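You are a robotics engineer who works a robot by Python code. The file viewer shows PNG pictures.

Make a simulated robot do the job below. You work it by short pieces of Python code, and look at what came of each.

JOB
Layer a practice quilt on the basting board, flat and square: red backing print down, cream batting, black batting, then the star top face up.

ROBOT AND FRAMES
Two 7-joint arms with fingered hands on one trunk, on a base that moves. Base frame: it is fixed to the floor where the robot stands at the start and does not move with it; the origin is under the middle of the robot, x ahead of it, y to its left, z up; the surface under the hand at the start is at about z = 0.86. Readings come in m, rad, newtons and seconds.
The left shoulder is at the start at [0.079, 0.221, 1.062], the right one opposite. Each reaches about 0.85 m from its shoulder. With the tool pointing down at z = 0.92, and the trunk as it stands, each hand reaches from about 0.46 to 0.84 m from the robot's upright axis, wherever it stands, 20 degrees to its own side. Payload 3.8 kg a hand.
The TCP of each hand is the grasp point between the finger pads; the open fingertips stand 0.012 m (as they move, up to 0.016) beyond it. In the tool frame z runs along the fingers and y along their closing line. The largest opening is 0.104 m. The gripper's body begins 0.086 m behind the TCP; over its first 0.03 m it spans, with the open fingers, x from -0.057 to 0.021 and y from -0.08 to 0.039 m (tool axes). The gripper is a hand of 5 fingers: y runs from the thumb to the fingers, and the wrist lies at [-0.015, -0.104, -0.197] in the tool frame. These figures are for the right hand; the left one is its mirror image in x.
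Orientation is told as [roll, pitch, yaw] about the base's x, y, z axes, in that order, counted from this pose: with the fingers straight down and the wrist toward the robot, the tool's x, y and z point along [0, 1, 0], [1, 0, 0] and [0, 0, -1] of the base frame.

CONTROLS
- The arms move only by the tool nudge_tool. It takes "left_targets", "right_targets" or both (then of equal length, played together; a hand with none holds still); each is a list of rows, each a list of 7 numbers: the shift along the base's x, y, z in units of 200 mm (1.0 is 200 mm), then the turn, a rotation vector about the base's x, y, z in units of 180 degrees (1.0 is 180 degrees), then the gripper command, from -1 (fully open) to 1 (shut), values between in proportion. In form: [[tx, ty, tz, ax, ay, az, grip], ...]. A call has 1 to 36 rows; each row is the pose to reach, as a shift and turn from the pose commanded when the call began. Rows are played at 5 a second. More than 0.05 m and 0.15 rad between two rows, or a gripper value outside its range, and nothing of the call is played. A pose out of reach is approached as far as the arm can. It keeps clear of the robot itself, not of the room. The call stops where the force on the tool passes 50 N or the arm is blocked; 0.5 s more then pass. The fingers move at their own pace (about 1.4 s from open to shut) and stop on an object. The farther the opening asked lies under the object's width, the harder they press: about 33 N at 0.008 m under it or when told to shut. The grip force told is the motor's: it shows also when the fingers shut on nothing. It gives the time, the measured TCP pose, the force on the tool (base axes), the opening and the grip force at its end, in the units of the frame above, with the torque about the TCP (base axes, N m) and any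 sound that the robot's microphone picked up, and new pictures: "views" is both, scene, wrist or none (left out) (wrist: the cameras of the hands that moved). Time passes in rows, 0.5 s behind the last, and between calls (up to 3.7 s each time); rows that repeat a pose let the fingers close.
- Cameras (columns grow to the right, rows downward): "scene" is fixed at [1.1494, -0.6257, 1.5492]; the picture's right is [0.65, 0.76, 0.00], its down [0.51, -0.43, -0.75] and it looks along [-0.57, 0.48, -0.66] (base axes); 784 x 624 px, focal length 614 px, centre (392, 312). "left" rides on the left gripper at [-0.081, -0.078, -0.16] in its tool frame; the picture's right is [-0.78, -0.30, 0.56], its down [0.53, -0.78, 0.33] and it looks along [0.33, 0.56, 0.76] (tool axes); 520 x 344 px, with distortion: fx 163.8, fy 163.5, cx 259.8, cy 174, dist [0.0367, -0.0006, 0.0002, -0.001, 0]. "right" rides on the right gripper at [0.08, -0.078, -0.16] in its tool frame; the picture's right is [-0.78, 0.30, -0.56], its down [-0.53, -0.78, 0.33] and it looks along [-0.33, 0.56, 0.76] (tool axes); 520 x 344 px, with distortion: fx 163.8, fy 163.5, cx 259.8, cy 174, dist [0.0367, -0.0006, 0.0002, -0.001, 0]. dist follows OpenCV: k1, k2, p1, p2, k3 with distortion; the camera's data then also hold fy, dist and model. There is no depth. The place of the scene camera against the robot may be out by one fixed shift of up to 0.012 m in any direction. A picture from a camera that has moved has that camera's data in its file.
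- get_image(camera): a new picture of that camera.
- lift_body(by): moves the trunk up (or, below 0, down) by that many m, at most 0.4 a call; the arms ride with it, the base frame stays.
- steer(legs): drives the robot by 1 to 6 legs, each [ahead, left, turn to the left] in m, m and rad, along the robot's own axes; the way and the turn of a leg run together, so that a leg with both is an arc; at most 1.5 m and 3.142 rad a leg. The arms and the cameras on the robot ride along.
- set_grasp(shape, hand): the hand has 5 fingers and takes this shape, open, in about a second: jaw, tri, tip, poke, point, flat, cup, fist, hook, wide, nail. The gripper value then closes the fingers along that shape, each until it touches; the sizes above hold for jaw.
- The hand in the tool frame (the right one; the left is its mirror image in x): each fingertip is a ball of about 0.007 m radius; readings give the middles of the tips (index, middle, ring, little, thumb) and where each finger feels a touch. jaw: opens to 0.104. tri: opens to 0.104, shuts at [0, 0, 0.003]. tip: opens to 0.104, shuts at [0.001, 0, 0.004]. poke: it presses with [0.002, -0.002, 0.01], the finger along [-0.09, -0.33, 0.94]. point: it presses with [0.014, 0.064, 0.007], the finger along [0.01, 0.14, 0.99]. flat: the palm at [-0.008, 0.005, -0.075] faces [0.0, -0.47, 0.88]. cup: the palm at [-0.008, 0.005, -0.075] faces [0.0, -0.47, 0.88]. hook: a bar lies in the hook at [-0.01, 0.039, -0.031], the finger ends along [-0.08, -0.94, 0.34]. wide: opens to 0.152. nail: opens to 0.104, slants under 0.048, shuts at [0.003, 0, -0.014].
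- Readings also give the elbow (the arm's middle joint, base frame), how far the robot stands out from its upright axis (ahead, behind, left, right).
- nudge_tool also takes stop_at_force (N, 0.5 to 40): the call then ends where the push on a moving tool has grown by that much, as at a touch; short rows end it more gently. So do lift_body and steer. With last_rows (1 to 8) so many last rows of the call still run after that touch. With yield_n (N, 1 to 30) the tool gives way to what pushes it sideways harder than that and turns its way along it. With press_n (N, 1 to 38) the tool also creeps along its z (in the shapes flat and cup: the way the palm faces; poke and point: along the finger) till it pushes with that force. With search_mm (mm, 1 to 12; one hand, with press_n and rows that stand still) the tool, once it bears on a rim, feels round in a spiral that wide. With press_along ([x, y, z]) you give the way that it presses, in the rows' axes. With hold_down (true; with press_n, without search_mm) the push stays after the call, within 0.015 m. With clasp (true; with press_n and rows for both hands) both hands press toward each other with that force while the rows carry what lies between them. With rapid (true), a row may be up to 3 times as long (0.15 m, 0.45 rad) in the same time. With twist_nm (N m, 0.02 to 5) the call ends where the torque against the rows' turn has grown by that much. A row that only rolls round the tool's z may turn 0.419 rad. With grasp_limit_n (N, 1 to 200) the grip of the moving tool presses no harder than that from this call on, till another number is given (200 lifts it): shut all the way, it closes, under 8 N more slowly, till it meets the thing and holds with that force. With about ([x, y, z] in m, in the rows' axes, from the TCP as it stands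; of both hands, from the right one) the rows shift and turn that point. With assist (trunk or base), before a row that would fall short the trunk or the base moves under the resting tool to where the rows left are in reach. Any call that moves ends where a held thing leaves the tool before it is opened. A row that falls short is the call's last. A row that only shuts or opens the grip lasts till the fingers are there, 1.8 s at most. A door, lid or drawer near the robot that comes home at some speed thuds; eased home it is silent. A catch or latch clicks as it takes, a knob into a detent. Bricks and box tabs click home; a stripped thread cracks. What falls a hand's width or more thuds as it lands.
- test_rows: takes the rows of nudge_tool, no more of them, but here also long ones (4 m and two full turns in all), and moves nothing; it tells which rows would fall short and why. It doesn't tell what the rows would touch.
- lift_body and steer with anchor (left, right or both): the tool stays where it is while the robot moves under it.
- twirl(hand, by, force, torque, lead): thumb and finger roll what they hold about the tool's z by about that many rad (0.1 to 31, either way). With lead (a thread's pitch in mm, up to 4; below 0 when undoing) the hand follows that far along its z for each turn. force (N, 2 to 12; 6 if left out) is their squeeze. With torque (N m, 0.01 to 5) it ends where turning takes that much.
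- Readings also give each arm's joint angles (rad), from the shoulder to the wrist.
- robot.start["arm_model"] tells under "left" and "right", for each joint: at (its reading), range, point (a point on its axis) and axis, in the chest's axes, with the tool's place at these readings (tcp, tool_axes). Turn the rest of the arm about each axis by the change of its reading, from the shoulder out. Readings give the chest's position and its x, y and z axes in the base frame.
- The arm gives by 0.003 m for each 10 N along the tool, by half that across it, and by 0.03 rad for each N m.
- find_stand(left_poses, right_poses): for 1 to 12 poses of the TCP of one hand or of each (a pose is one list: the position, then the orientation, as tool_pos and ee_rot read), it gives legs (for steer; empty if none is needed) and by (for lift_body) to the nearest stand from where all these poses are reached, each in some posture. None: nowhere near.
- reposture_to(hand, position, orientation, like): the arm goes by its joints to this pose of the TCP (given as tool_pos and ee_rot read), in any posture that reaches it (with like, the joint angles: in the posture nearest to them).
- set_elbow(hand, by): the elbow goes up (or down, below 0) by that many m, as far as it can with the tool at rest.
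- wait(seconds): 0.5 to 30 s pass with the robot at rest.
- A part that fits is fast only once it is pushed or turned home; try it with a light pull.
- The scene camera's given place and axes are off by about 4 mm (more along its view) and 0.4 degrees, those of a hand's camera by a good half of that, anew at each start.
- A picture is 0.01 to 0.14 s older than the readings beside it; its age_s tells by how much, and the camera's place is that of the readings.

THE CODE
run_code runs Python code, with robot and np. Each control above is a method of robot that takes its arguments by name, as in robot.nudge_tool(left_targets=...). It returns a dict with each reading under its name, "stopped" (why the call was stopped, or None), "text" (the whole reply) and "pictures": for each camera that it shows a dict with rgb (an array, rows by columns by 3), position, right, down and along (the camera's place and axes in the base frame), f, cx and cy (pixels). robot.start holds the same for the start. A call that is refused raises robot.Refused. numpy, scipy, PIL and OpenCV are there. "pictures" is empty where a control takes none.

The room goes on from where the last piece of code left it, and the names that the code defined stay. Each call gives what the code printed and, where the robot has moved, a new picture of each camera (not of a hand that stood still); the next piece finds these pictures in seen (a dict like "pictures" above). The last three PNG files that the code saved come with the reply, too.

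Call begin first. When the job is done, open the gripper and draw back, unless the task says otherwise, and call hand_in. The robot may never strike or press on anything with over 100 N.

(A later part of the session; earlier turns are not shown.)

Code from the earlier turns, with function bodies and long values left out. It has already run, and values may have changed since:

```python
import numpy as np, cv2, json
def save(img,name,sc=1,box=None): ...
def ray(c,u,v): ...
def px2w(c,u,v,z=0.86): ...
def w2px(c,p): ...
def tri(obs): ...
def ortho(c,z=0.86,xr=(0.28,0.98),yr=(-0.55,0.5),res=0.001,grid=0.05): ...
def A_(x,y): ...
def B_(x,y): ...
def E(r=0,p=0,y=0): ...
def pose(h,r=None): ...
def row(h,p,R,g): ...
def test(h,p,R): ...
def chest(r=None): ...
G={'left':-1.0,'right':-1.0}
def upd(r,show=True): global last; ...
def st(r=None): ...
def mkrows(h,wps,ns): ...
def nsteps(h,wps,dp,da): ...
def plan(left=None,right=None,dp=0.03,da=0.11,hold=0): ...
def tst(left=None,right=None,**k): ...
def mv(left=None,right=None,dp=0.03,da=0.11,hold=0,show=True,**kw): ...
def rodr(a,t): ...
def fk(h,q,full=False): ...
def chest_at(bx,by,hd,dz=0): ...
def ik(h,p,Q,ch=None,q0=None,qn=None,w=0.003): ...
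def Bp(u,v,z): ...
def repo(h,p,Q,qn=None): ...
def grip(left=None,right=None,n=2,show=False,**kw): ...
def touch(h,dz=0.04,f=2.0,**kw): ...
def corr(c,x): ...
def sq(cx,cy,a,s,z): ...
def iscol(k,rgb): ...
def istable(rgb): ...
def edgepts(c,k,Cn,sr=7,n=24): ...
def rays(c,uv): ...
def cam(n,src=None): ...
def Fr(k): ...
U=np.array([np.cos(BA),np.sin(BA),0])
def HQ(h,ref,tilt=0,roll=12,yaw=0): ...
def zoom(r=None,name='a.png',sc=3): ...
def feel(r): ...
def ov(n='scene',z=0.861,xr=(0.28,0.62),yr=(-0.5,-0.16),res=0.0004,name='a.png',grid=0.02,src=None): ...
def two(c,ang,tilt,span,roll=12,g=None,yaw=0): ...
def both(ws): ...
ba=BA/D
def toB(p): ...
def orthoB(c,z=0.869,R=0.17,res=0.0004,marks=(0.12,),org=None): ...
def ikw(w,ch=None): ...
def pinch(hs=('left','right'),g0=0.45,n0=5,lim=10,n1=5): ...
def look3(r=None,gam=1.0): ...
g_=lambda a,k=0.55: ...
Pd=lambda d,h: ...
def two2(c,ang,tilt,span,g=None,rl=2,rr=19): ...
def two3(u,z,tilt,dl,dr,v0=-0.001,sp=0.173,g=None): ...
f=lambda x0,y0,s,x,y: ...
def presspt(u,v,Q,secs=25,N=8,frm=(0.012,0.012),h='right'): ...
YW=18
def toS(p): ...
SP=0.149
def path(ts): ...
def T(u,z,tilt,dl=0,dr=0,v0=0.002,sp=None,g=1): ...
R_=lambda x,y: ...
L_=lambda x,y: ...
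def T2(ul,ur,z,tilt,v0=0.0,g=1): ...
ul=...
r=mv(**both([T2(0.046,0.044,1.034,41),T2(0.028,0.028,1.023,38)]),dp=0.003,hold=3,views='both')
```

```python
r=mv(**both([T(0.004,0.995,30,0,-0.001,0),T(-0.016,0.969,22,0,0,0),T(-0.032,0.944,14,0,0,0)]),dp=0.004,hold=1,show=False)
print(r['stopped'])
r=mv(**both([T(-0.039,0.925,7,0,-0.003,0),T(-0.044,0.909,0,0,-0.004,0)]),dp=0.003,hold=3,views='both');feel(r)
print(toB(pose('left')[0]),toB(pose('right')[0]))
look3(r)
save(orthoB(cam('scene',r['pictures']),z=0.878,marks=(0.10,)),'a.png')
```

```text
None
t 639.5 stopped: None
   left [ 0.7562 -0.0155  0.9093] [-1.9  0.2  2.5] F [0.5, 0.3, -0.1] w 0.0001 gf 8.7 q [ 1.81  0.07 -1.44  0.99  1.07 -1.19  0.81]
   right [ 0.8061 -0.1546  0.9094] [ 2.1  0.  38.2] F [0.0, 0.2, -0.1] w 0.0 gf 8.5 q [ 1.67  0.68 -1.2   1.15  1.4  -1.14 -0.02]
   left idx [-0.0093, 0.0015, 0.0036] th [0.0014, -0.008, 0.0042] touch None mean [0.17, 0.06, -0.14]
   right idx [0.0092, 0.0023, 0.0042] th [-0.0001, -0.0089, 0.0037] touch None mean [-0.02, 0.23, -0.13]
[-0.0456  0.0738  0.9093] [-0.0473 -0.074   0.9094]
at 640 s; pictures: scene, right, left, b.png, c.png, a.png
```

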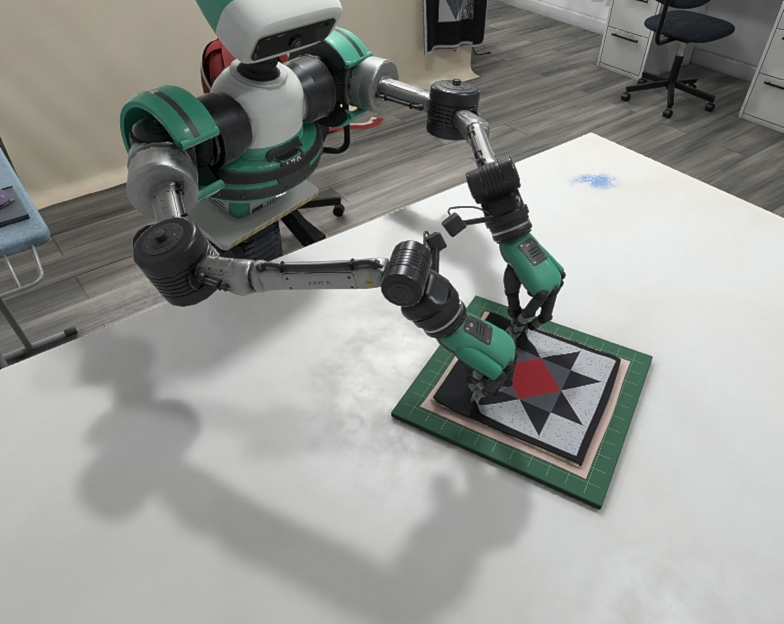

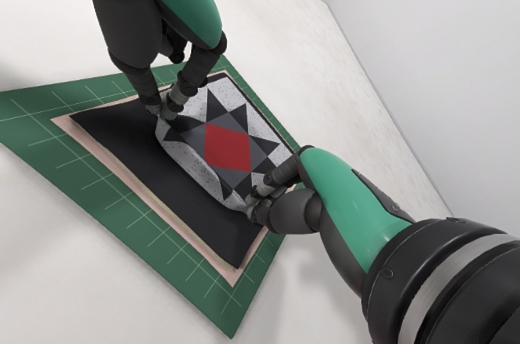

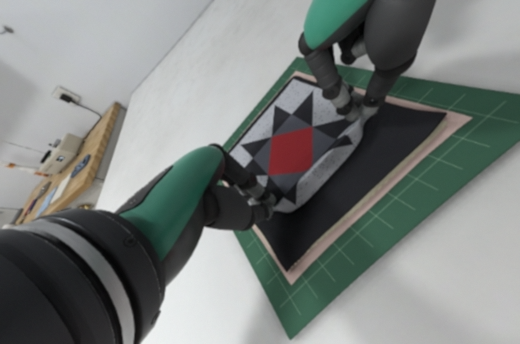

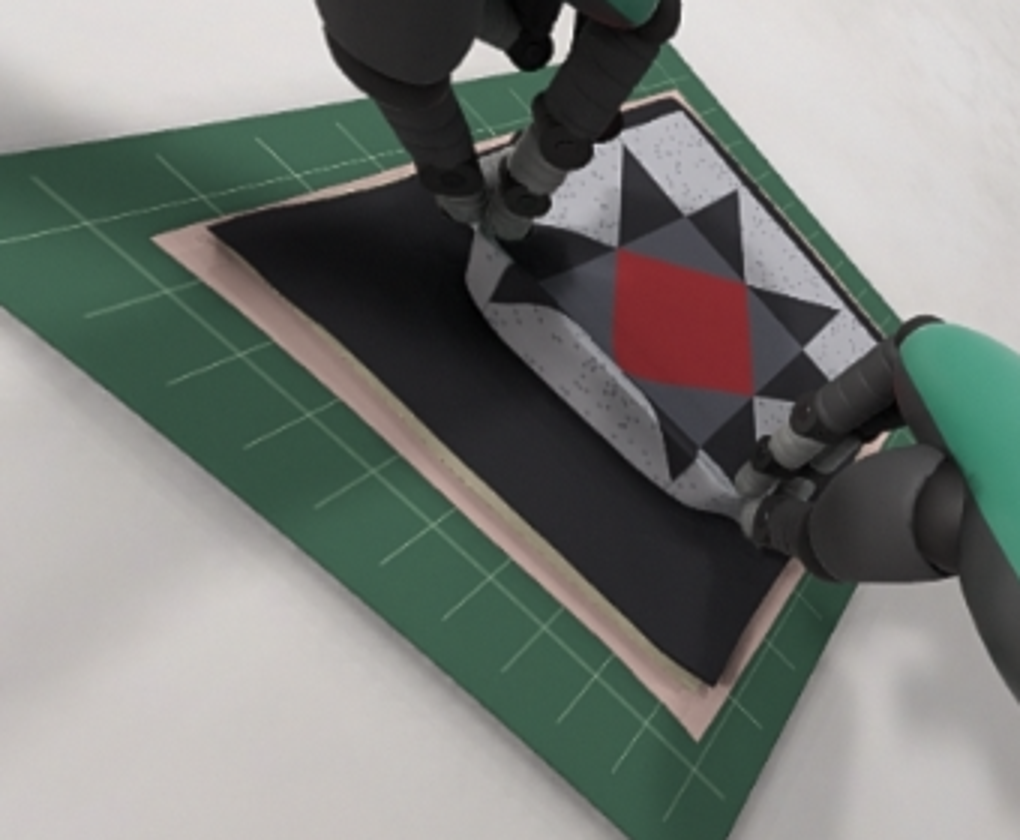

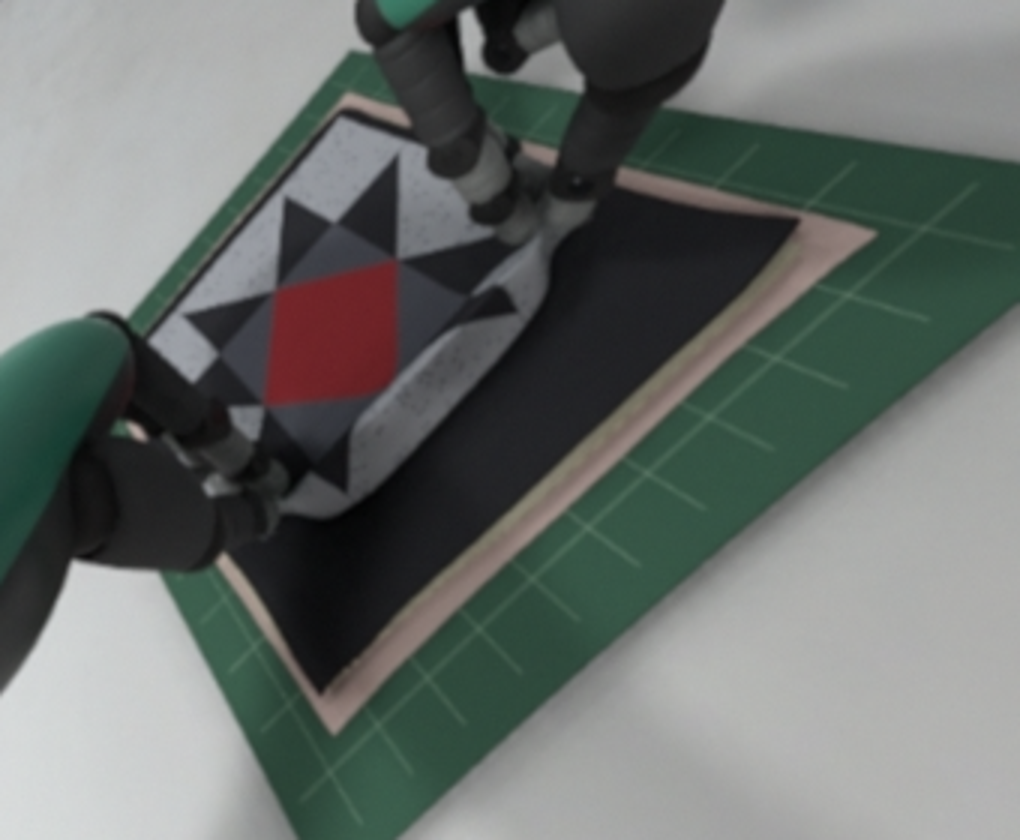

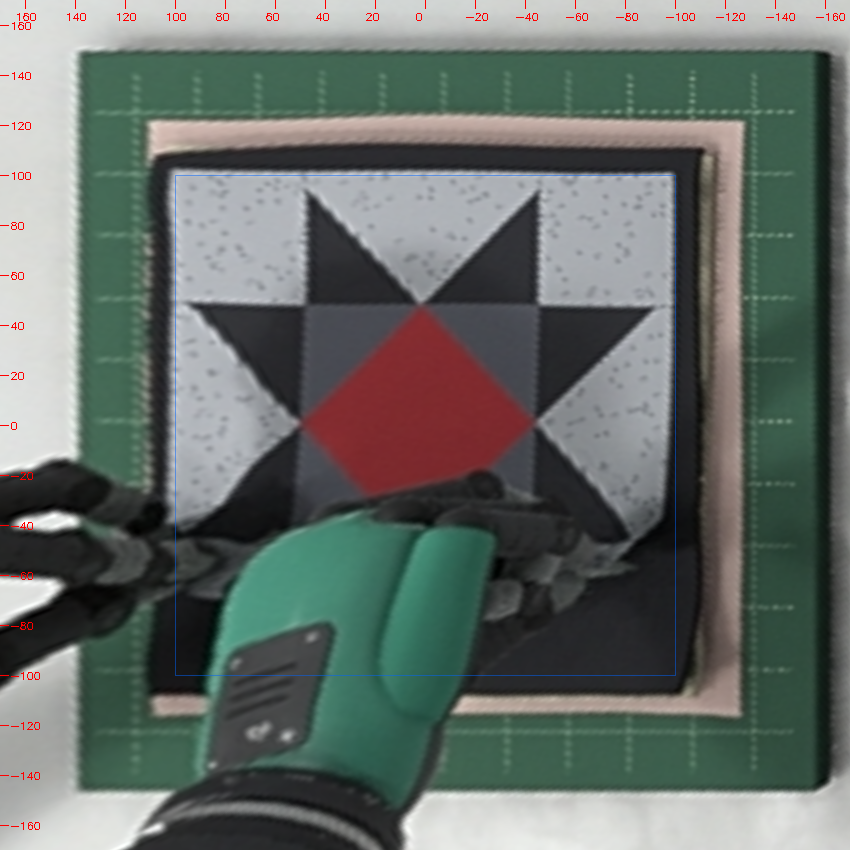

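```python
cr,cl,cs=cam('right'),cam('left'),cam('scene')
R_=lambda x,y:(cr,x/3,y/3+40);L_=lambda x,y:(cl,x/3+180,y/3+40)
for n,a,b in [('tipL',(491,301),(347,490)),('tipR',(672,482),(516,310)),('red near',(615,375),(397,385)),('red left',(620,247),(265,403)),('red right',(752,396),(398,262)),('red far',(748,285),(276,290))]:
    p,e=tri([R_(*a),L_(*b)]);print(n,toB(p),np.round(e,4))
```

```text
tipL [-0.0678  0.0468  0.896 ] [0.0006 0.0006]
tipR [-0.0639 -0.0447  0.8901] [0.0012 0.0012]
red near [-0.047   0.0025  0.8846] [0.0009 0.0009]
red left [-0.0008  0.0476  0.8835] [0.0002 0.0002]
red right [ 0.0026 -0.0447  0.8763] [0.0001 0.0001]
red far [0.0529 0.0001 0.8752] [0.0006 0.0006]
at 640 s; pictures: none, as the robot has not moved
```

```python
r=mv(**both([T(-0.042,0.917,0,0,-0.002,0)]),dp=0.003,hold=2,show=False)
b=-0.010*U/0.2
rows=[[*(b*t),0,0,0,0.25] for t in (0.1,0.4,0.7,1,1,1)]
r=upd(robot.nudge_tool(left_targets=rows,right_targets=rows));G['left']=G['right']=0.25
r=mv(**both([T(-0.055,0.96,3,0,0,0,g=0.25)]),dp=0.006,hold=2,views='both')
look3(r)
save(orthoB(cam('scene',r['pictures']),z=0.878,marks=(0.10,)),'a.png')
```

```text
t 643.3 stopped: None
   left [ 0.7503 -0.0156  0.9176] [-1.9  0.2  2.5] F [0.3, -0.3, 0.2] w 0.0391 gf 0.0 q [ 1.83  0.09 -1.45  1.02  1.09 -1.2   0.83]
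   right [ 0.8016 -0.1583  0.9156] [ 2.1  0.  38.2] F [-0.1, 0.3, 0.6] w 0.0397 gf 0.1 q [ 1.67  0.7  -1.19  1.18  1.4  -1.15 -0.01]
t 645.4 stopped: None
   left [ 0.7478 -0.0178  0.9609] [-1.4 -3.1  2.3] F [0.2, -0.7, 0.0] w 0.0391 gf 0.1 q [ 1.88  0.11 -1.42  1.09  1.06 -1.24  0.85]
   right [ 0.7971 -0.1592  0.9607] [ 0.9 -2.4 38.6] F [0.8, 0.9, 0.9] w 0.0397 gf 0.1 q [ 1.73  0.73 -1.18  1.23  1.41 -1.18  0.01]
at 645 s; pictures: scene, right, left, b.png, c.png, a.png
```

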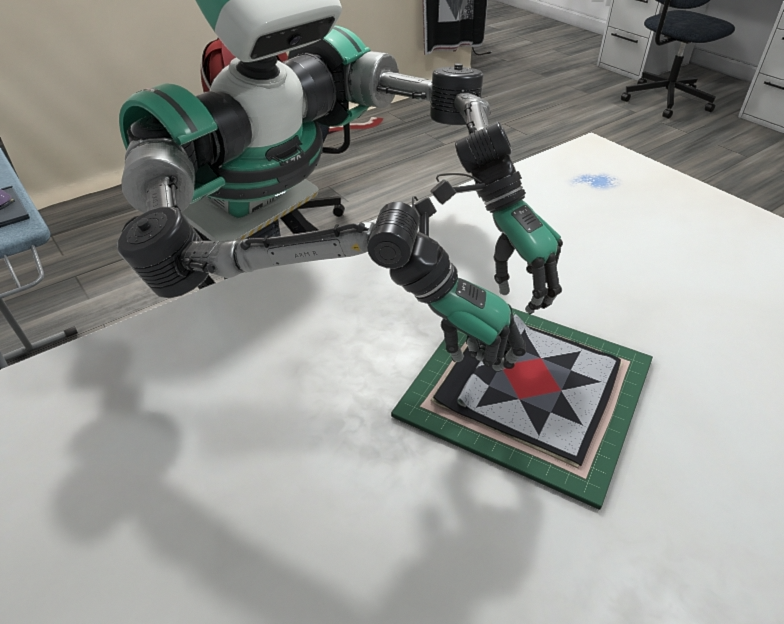

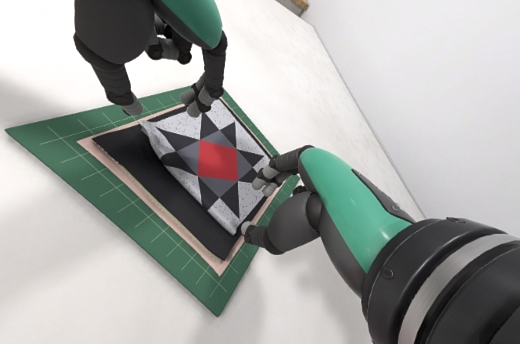

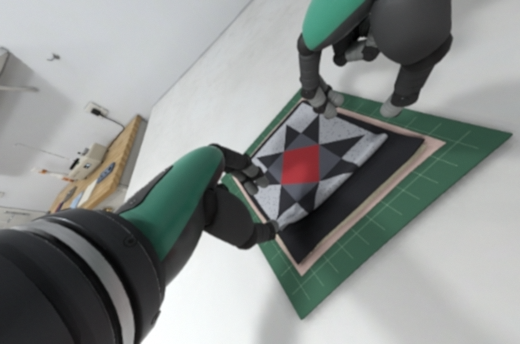

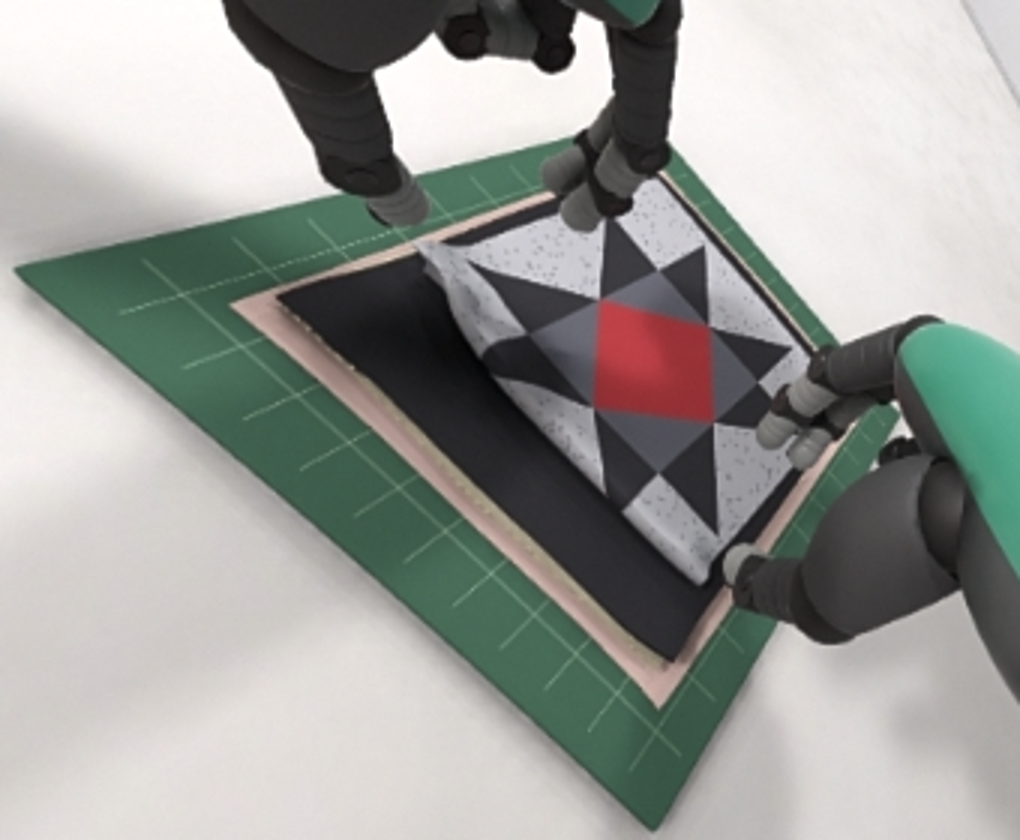

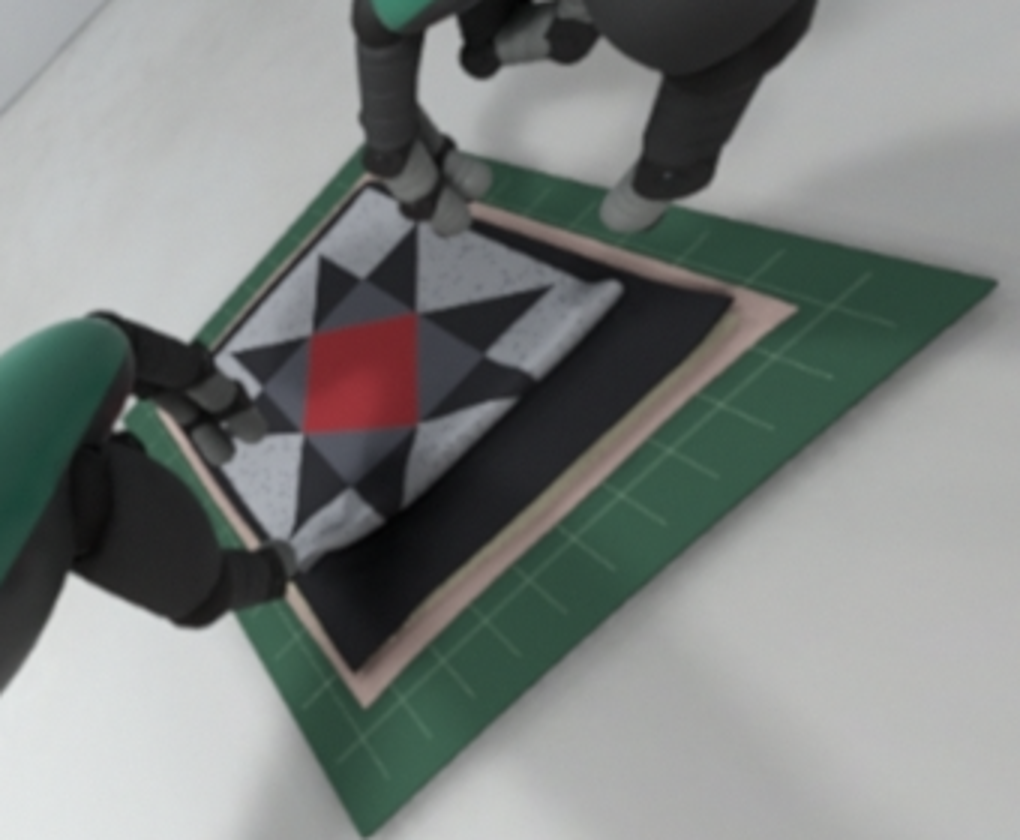

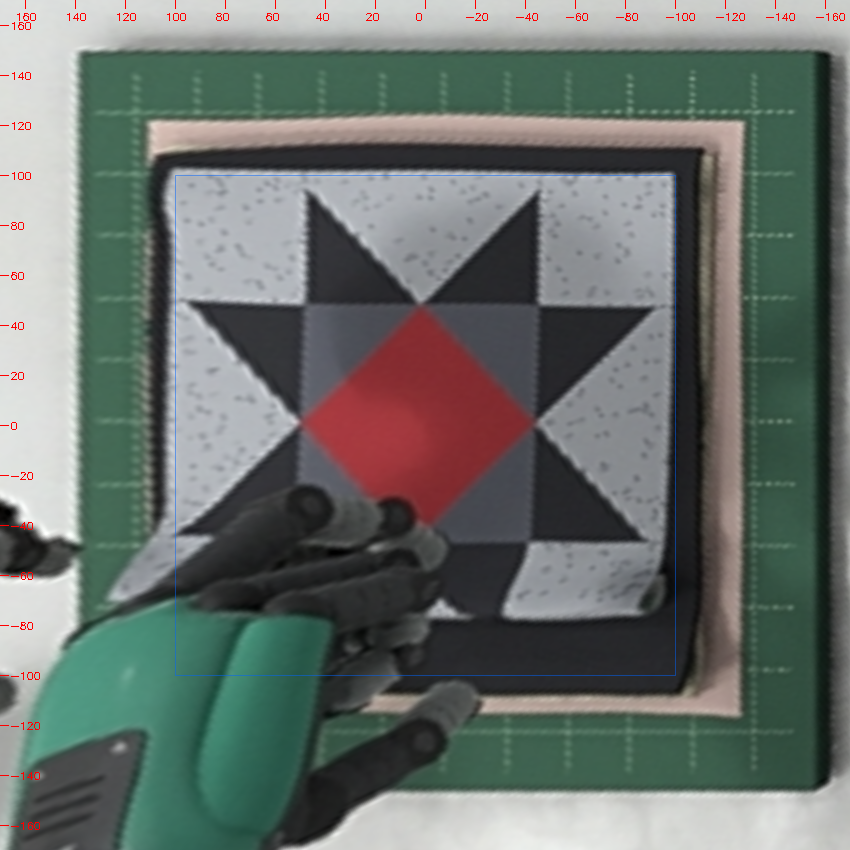

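```python
r=mv(**both([T(-0.15,0.94,10,0,0,0,sp=0.17,g=0.25)]),dp=0.015,hold=2,views='both')
save(g_(r['pictures']['right']['rgb'],0.8),'b.png',5,(130,50,330,230))
save(g_(r['pictures']['left']['rgb'],0.8),'c.png',5,(190,50,390,230))
save(g_(r['pictures']['scene']['rgb'],0.8),'a.png',5,(410,290,640,480))
```

```text
t 647.4 stopped: None
   left [ 0.6547 -0.042   0.9393] [ 1.5 -9.4  2.2] F [-0.1, -0.5, 1.2] w 0.0391 gf 0.0 q [ 1.86  0.29 -1.5   1.66  0.87 -1.38  1.24]
   right [ 0.7145 -0.198   0.9397] [-1.1 -9.7 38.6] F [-0.1, -0.4, 0.3] w 0.0397 gf 0.1 q [ 1.55  1.14 -1.13  1.82  1.34 -1.    0.22]
at 647 s; pictures: scene, right, left, b.png, c.png, a.png
```

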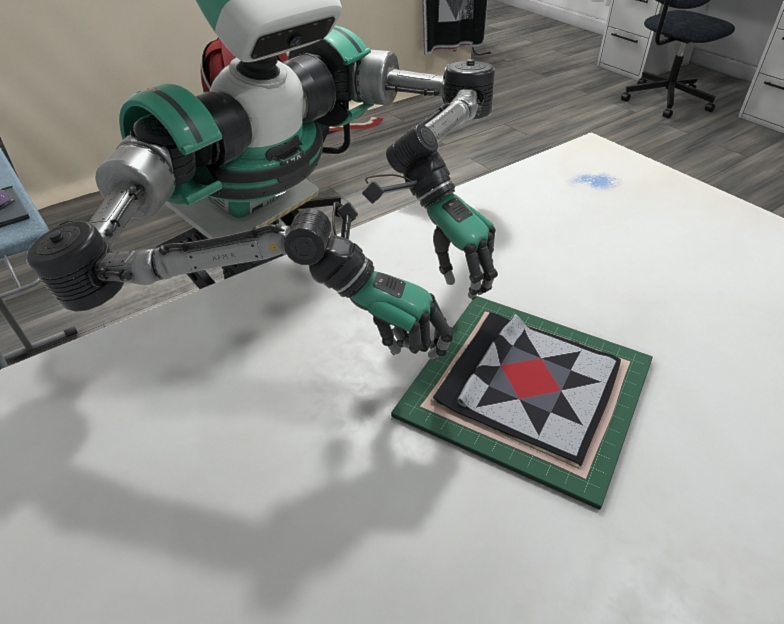

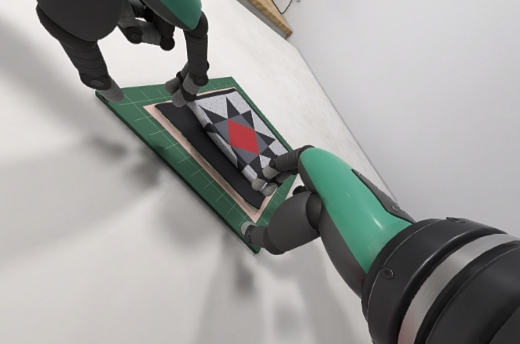

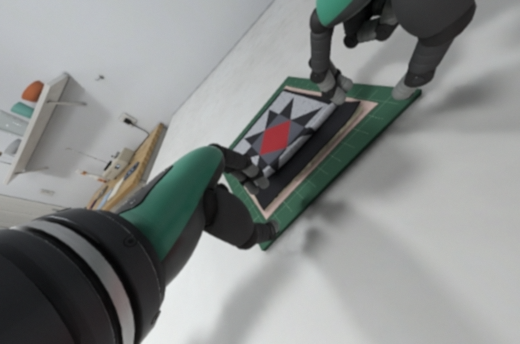

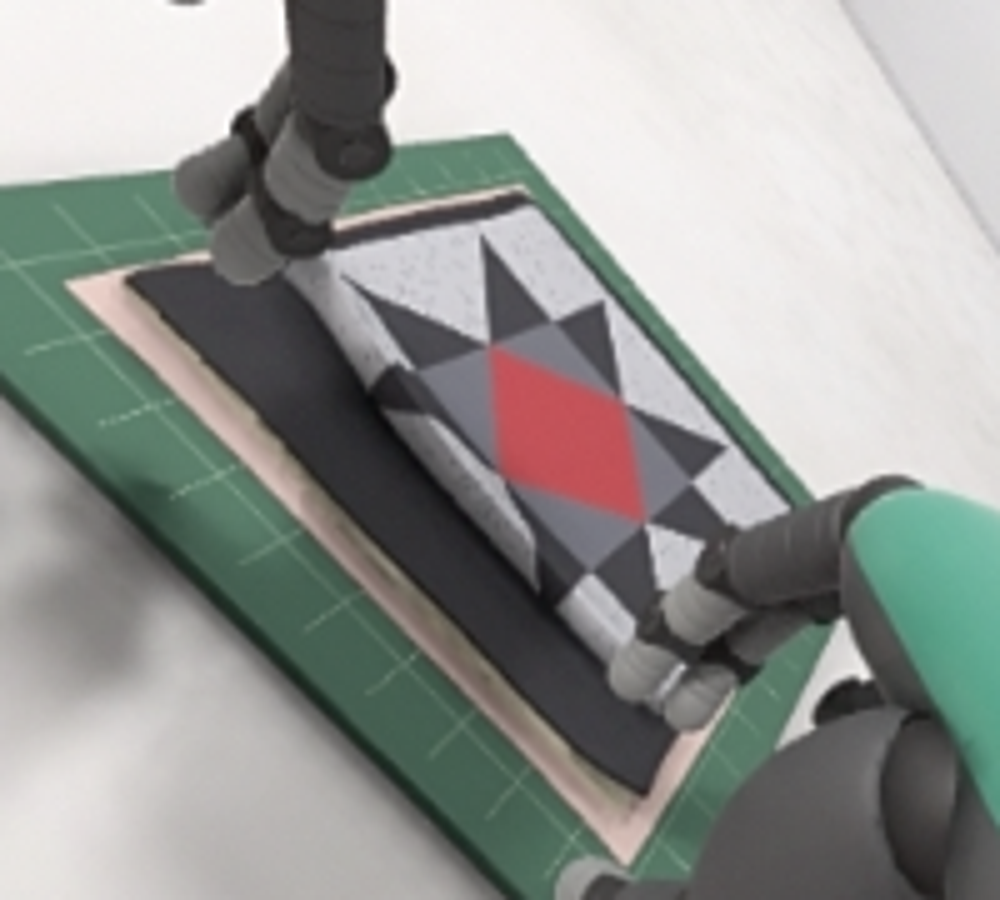

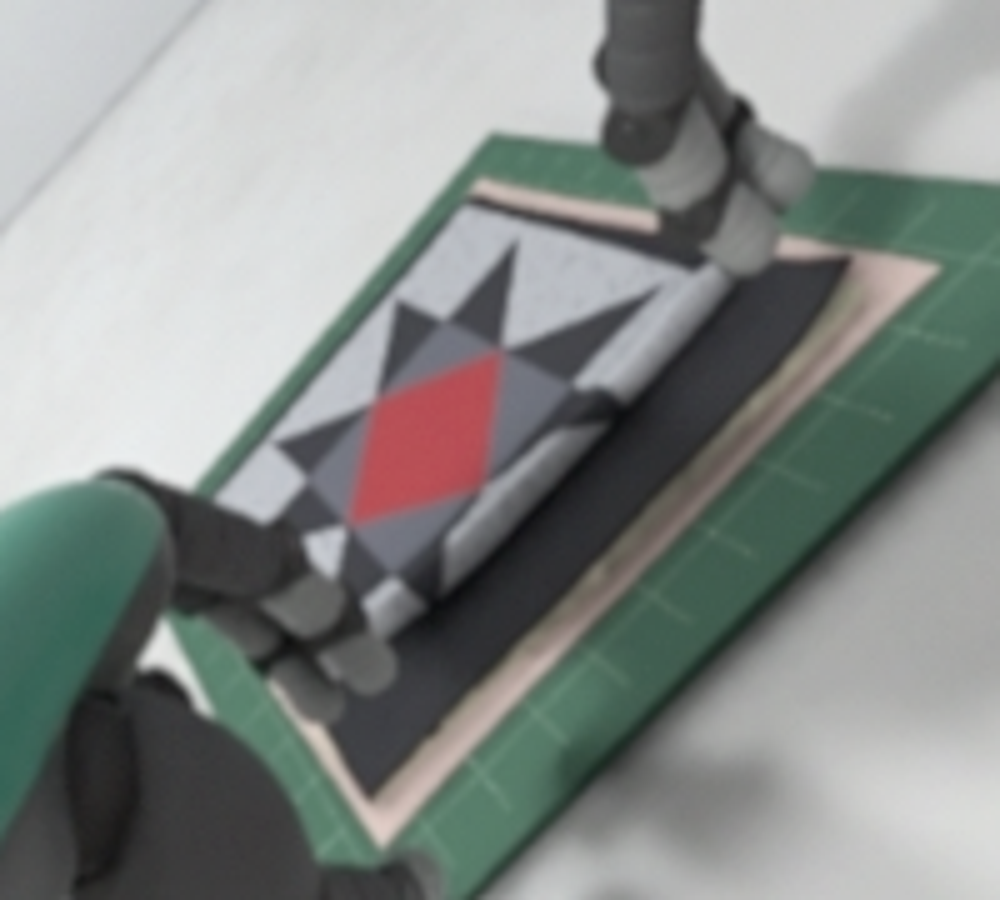

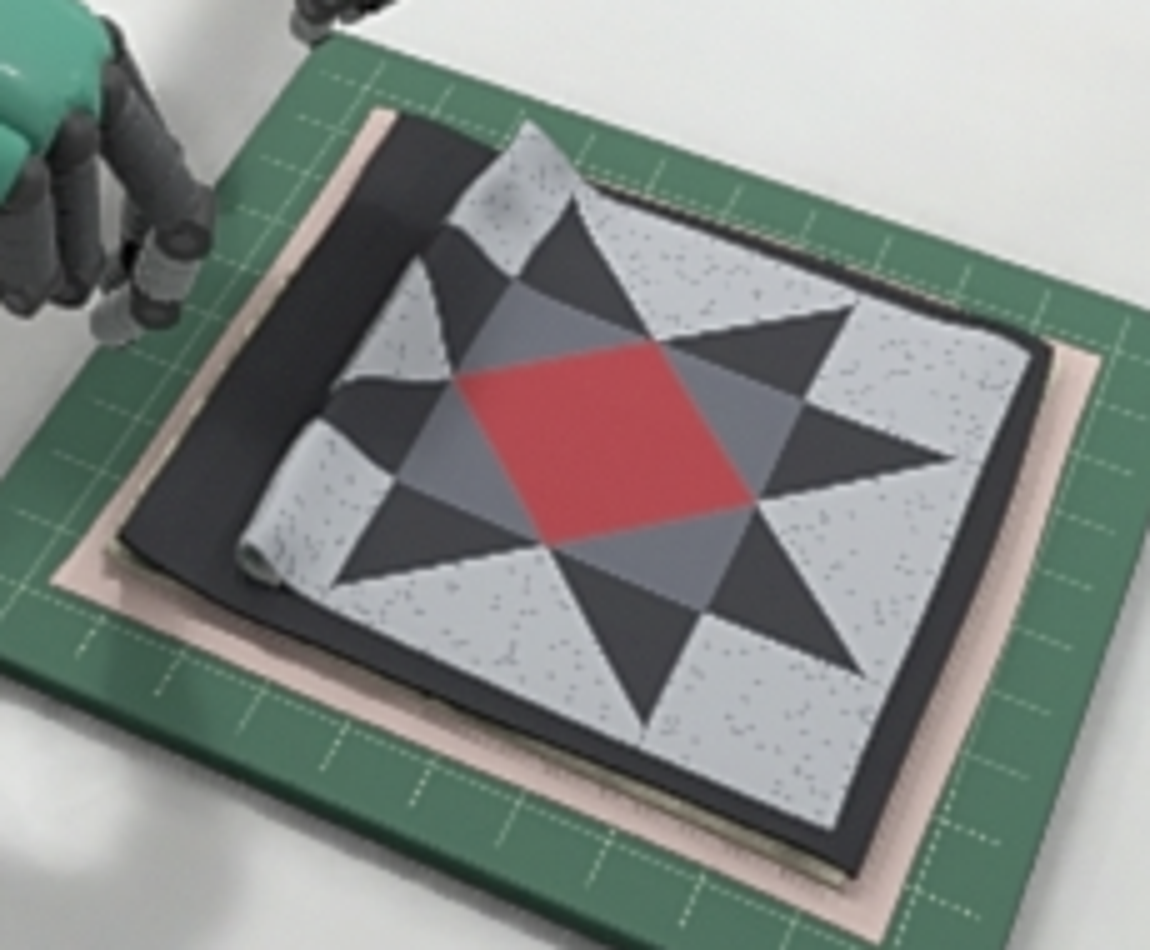

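```python
save(g_(orthoB(cam('scene'),z=0.877,R=0.14,res=0.0003,marks=(0.10,)),0.8),'a.png')
save(g_(seen['scene']['rgb'],0.7),'b.png',16,(440,375,500,425))
print(robot.start['arm_model']['left'])
```

```text
{'at': [1.91707, 0.66951, -0.86429, 1.89979, 1.2514, -2.0101, 1.00688], 'range': [[-1.15192, 2.96706], [-0.40143, 2.56563], [-2.56563, 2.56563], [0.03491, 2.51327], [-2.86234, 2.86234], [-2.00713, 2.00713], [-3.00197, 3.00197]], 'point': [[0.0396, 0.1521, 0.0002], [0.0396, 0.2211, 0.0002], [0.1043, 0.2755, 0.0235], [0.2616, 0.3847, 0.1008], [0.2816, 0.3161, 0.1831], [0.2756, 0.1455, 0.3266], [0.3184, 0.1455, 0.2921]], 'axis': [[0.0, -1.0, 0.0], [-0.3396, 0.0, 0.9406], [-0.7375, -0.6206, -0.2663], [0.6373, -0.509, -0.5786], [0.0267, 0.765, -0.6435], [-0.5312, -0.5345, -0.6574], [-0.7778, 0.0, 0.6285]], 'slides': [False, False, False, False, False, False, False], 'tcp': [0.4249, 0.1305, 0.1607], 'tool_axes': [[0.0, 1.0, 0.0], [0.97, 0.0, 0.243], [0.243, 0.0, -0.97]]}
at 647 s; pictures: a.png, b.png
```

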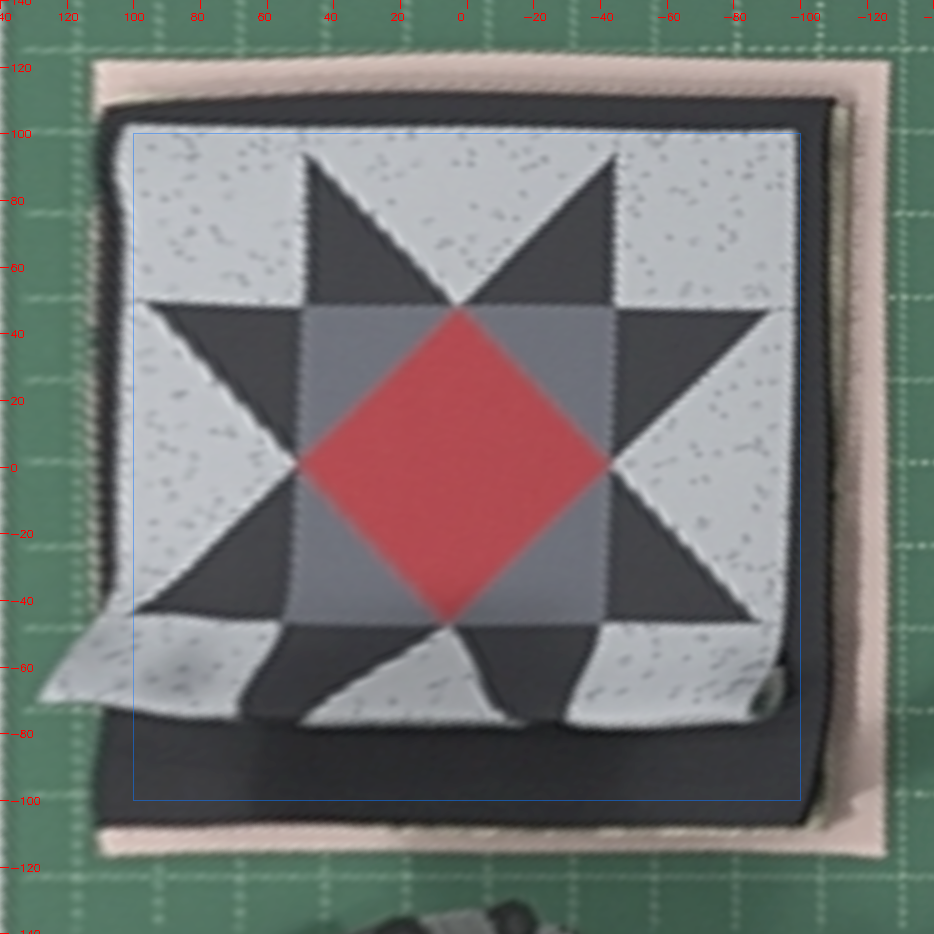

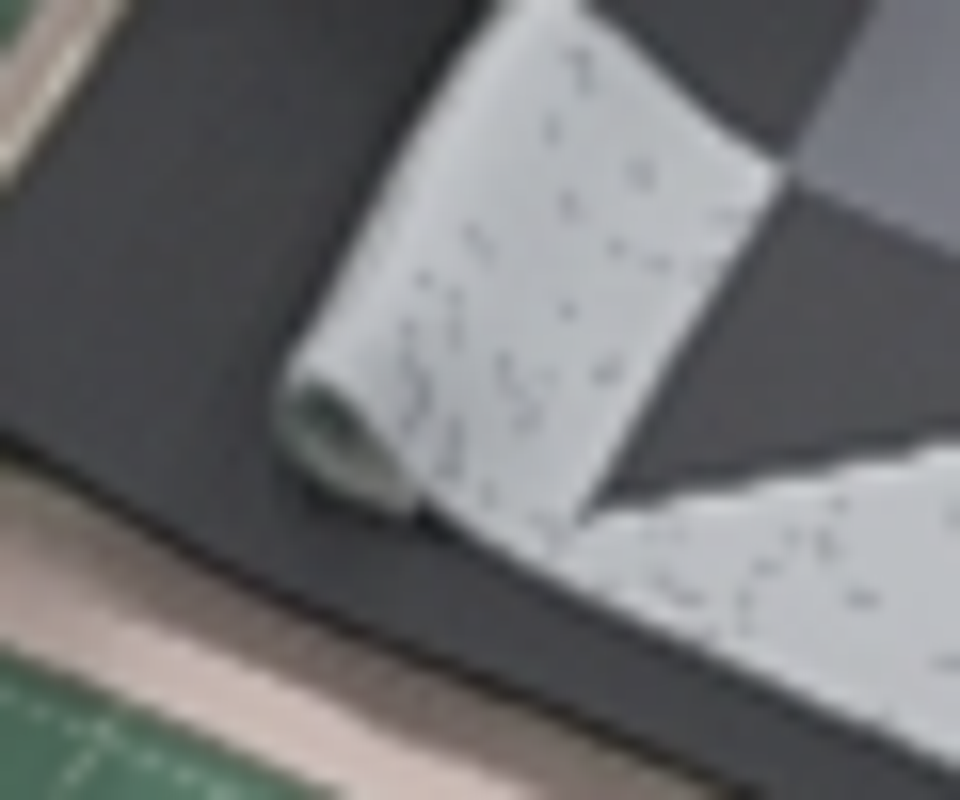

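```python
QL=HQ('left',ba,0,2,0)
r=mv(right=[(Bp(-0.16,-0.18,0.95),HQ('right',ba,10,2,18),0.42)],dp=0.02,show=False)
print(tst(left=[(Bp(-0.064,0.0,0.94),QL,0.42),(Bp(-0.064,0,0.892),QL,0.42)]))
r=mv(left=[(Bp(-0.064,0.0,0.94),QL,0.42),(Bp(-0.064,0,0.905),QL,0.42)],dp=0.012,hold=1,show=False)
r=mv(left=[(Bp(-0.064,0,0.892),QL,0.42)],dp=0.003,hold=2,views='both');feel(r)
print(toB(pose('left')[0]))
p=robot.get_image(camera='right')['pictures']['right']
save(g_(p['rgb'],0.8),'b.png',5,(130,20,330,200))
save(g_(r['pictures']['left']['rgb'],0.8),'c.png',5,(190,100,390,280))
save(g_(r['pictures']['scene']['rgb'],0.8),'a.png',5,(410,290,640,480))
```

```text
every row is in reach
t 653.5 stopped: None
   left [ 0.7643 -0.0927  0.8903] [-1.9  0.5 20.5] F [-0.2, -0.2, -0.1] w 0.031 gf 0.1 q [ 1.81 -0.37 -1.46  0.48  0.94 -1.26  1.07]
   right [ 0.737  -0.2946  0.9511] [-1.1 -9.7 38.6] F [0.2, 0.5, -0.5] w 0.0303 gf 0.0 q [ 1.53  1.27 -1.07  1.66  1.57 -1.   -0.11]
   left idx [-0.0093, 0.0217, 0.0045] th [-0.0002, -0.0236, 0.0033] touch None mean [-0.11, -0.21, -0.71]
   right idx [0.0089, 0.022, 0.0036] th [0.0008, -0.0236, 0.0027] touch None mean [0.26, 0.3, -0.55]
[-0.0649 -0.0014  0.8903]
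at 654 s; pictures: scene, right, left, b.png, c.png, a.png
```

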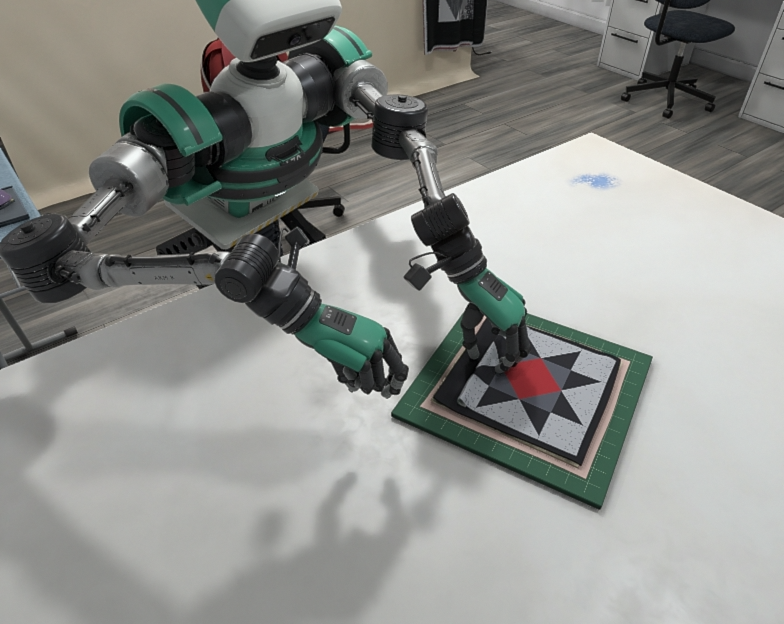

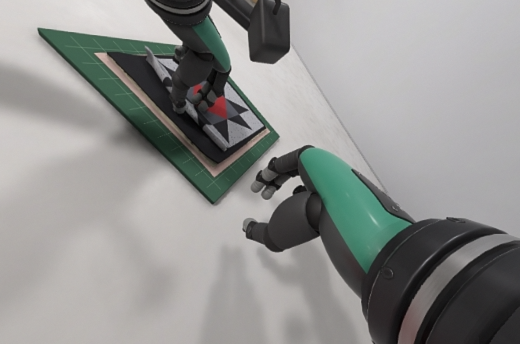

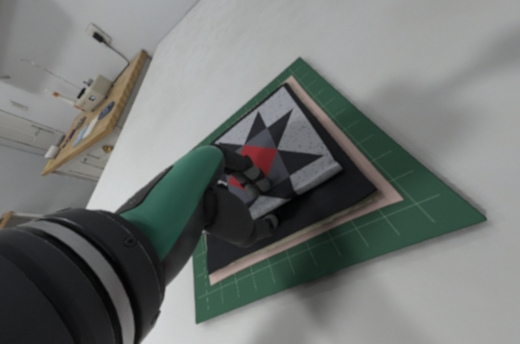

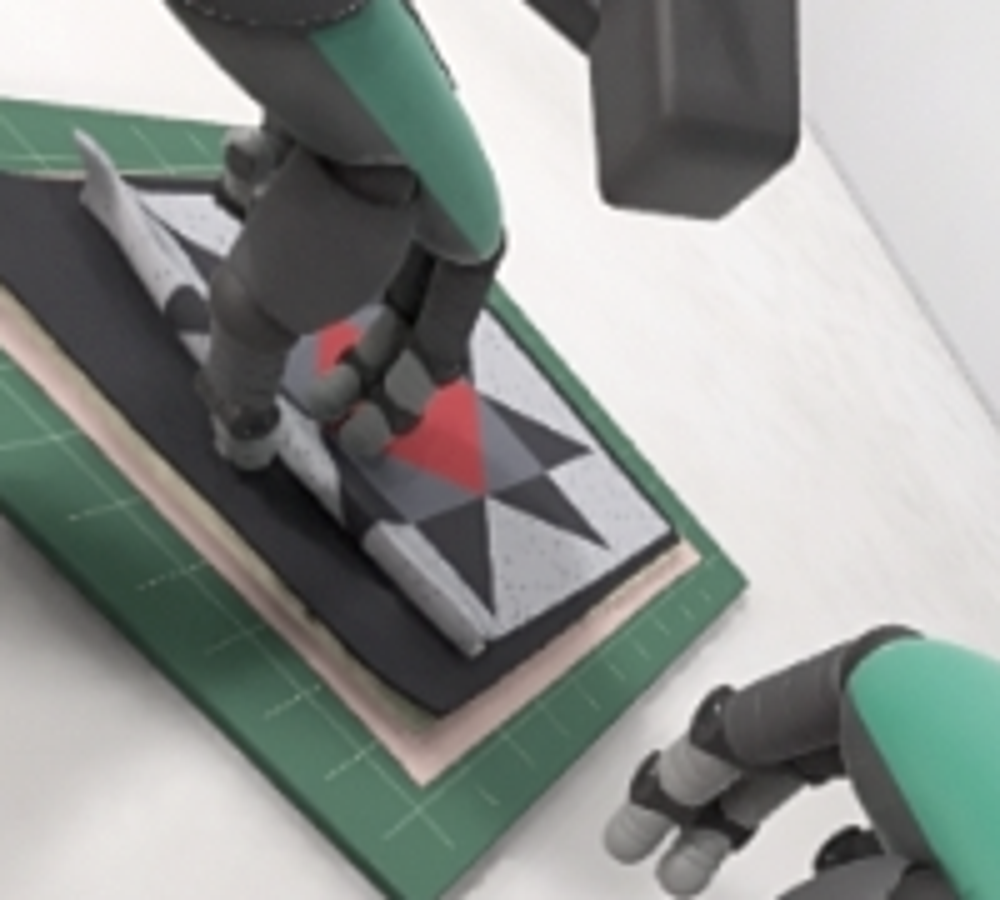

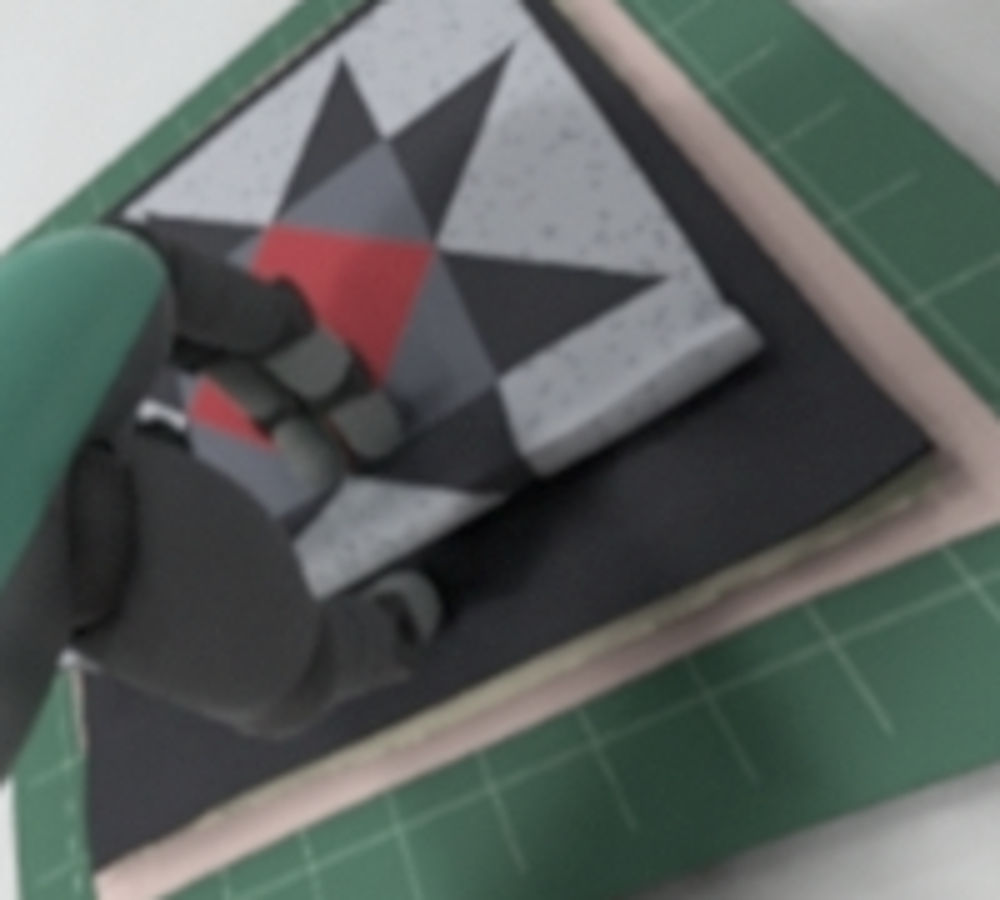

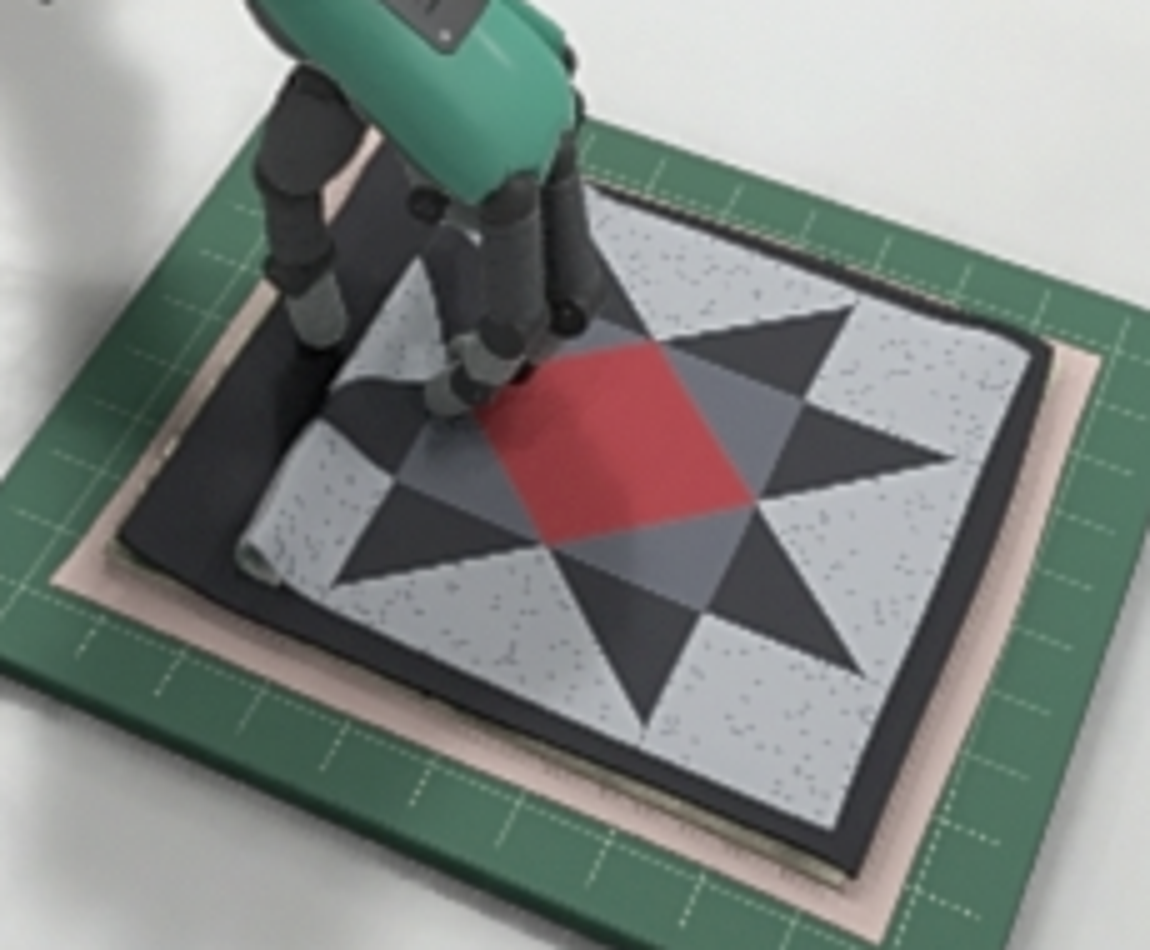

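```python
r=mv(left=[(Bp(-0.062,0,0.8925),QL,0.42)],dp=0.003,hold=1,show=False)
r=grip(left=1,n=6,grasp_limit_n=4,show=True)
r=mv(left=[(Bp(-0.060,0,0.905),QL,1),(Bp(-0.052,0,0.925),QL,1)],dp=0.004,hold=2,views='both');feel(r)
def see3(r,bb=(130,20,330,200),cb=(190,100,390,280)):
    p=r['pictures'].get('right') or robot.get_image(camera='right')['pictures']['right']
    save(g_(p['rgb'],0.8),'b.png',5,bb)
    p=r['pictures'].get('left') or robot.get_image(camera='left')['pictures']['left']
    save(g_(p['rgb'],0.8),'c.png',5,cb)
    save(g_(r['pictures']['scene']['rgb'],0.8),'a.png',5,(410,290,640,480))
see3(r)
```

```text
t 656.8 stopped: None
   left [ 0.7664 -0.0913  0.8943] [-2.  -0.3 20.3] F [-0.2, 0.4, -0.6] w 0.0 gf 4.0 q [ 1.81 -0.36 -1.46  0.48  0.94 -1.25  1.07]
   right [ 0.737  -0.2948  0.9511] [-1.1 -9.7 38.6] F [-0.3, 0.2, 0.6] w 0.0303 gf 0.0 q [ 1.53  1.27 -1.07  1.66  1.57 -1.   -0.11]
t 658.9 stopped: None
   left [ 0.7705 -0.0865  0.9175] [-2.  -0.3 20.3] F [-0.4, -0.2, -0.4] w 0.0 gf 3.5 q [ 1.87 -0.42 -1.52  0.36  1.06 -1.23  1.  ]
   right [ 0.7371 -0.2945  0.9509] [-1.1 -9.7 38.6] F [0.7, 0.2, -0.6] w 0.0303 gf 0.1 q [ 1.52  1.27 -1.08  1.66  1.57 -0.99 -0.11]
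   left idx [-0.0104, 0.0015, 0.0041] th [0.0007, -0.0105, 0.0043] touch None mean None
   right idx [0.0089, 0.022, 0.0036] th [0.0008, -0.0236, 0.0027] touch None mean None
at 659 s; pictures: scene, left, b.png, c.png, a.png
```

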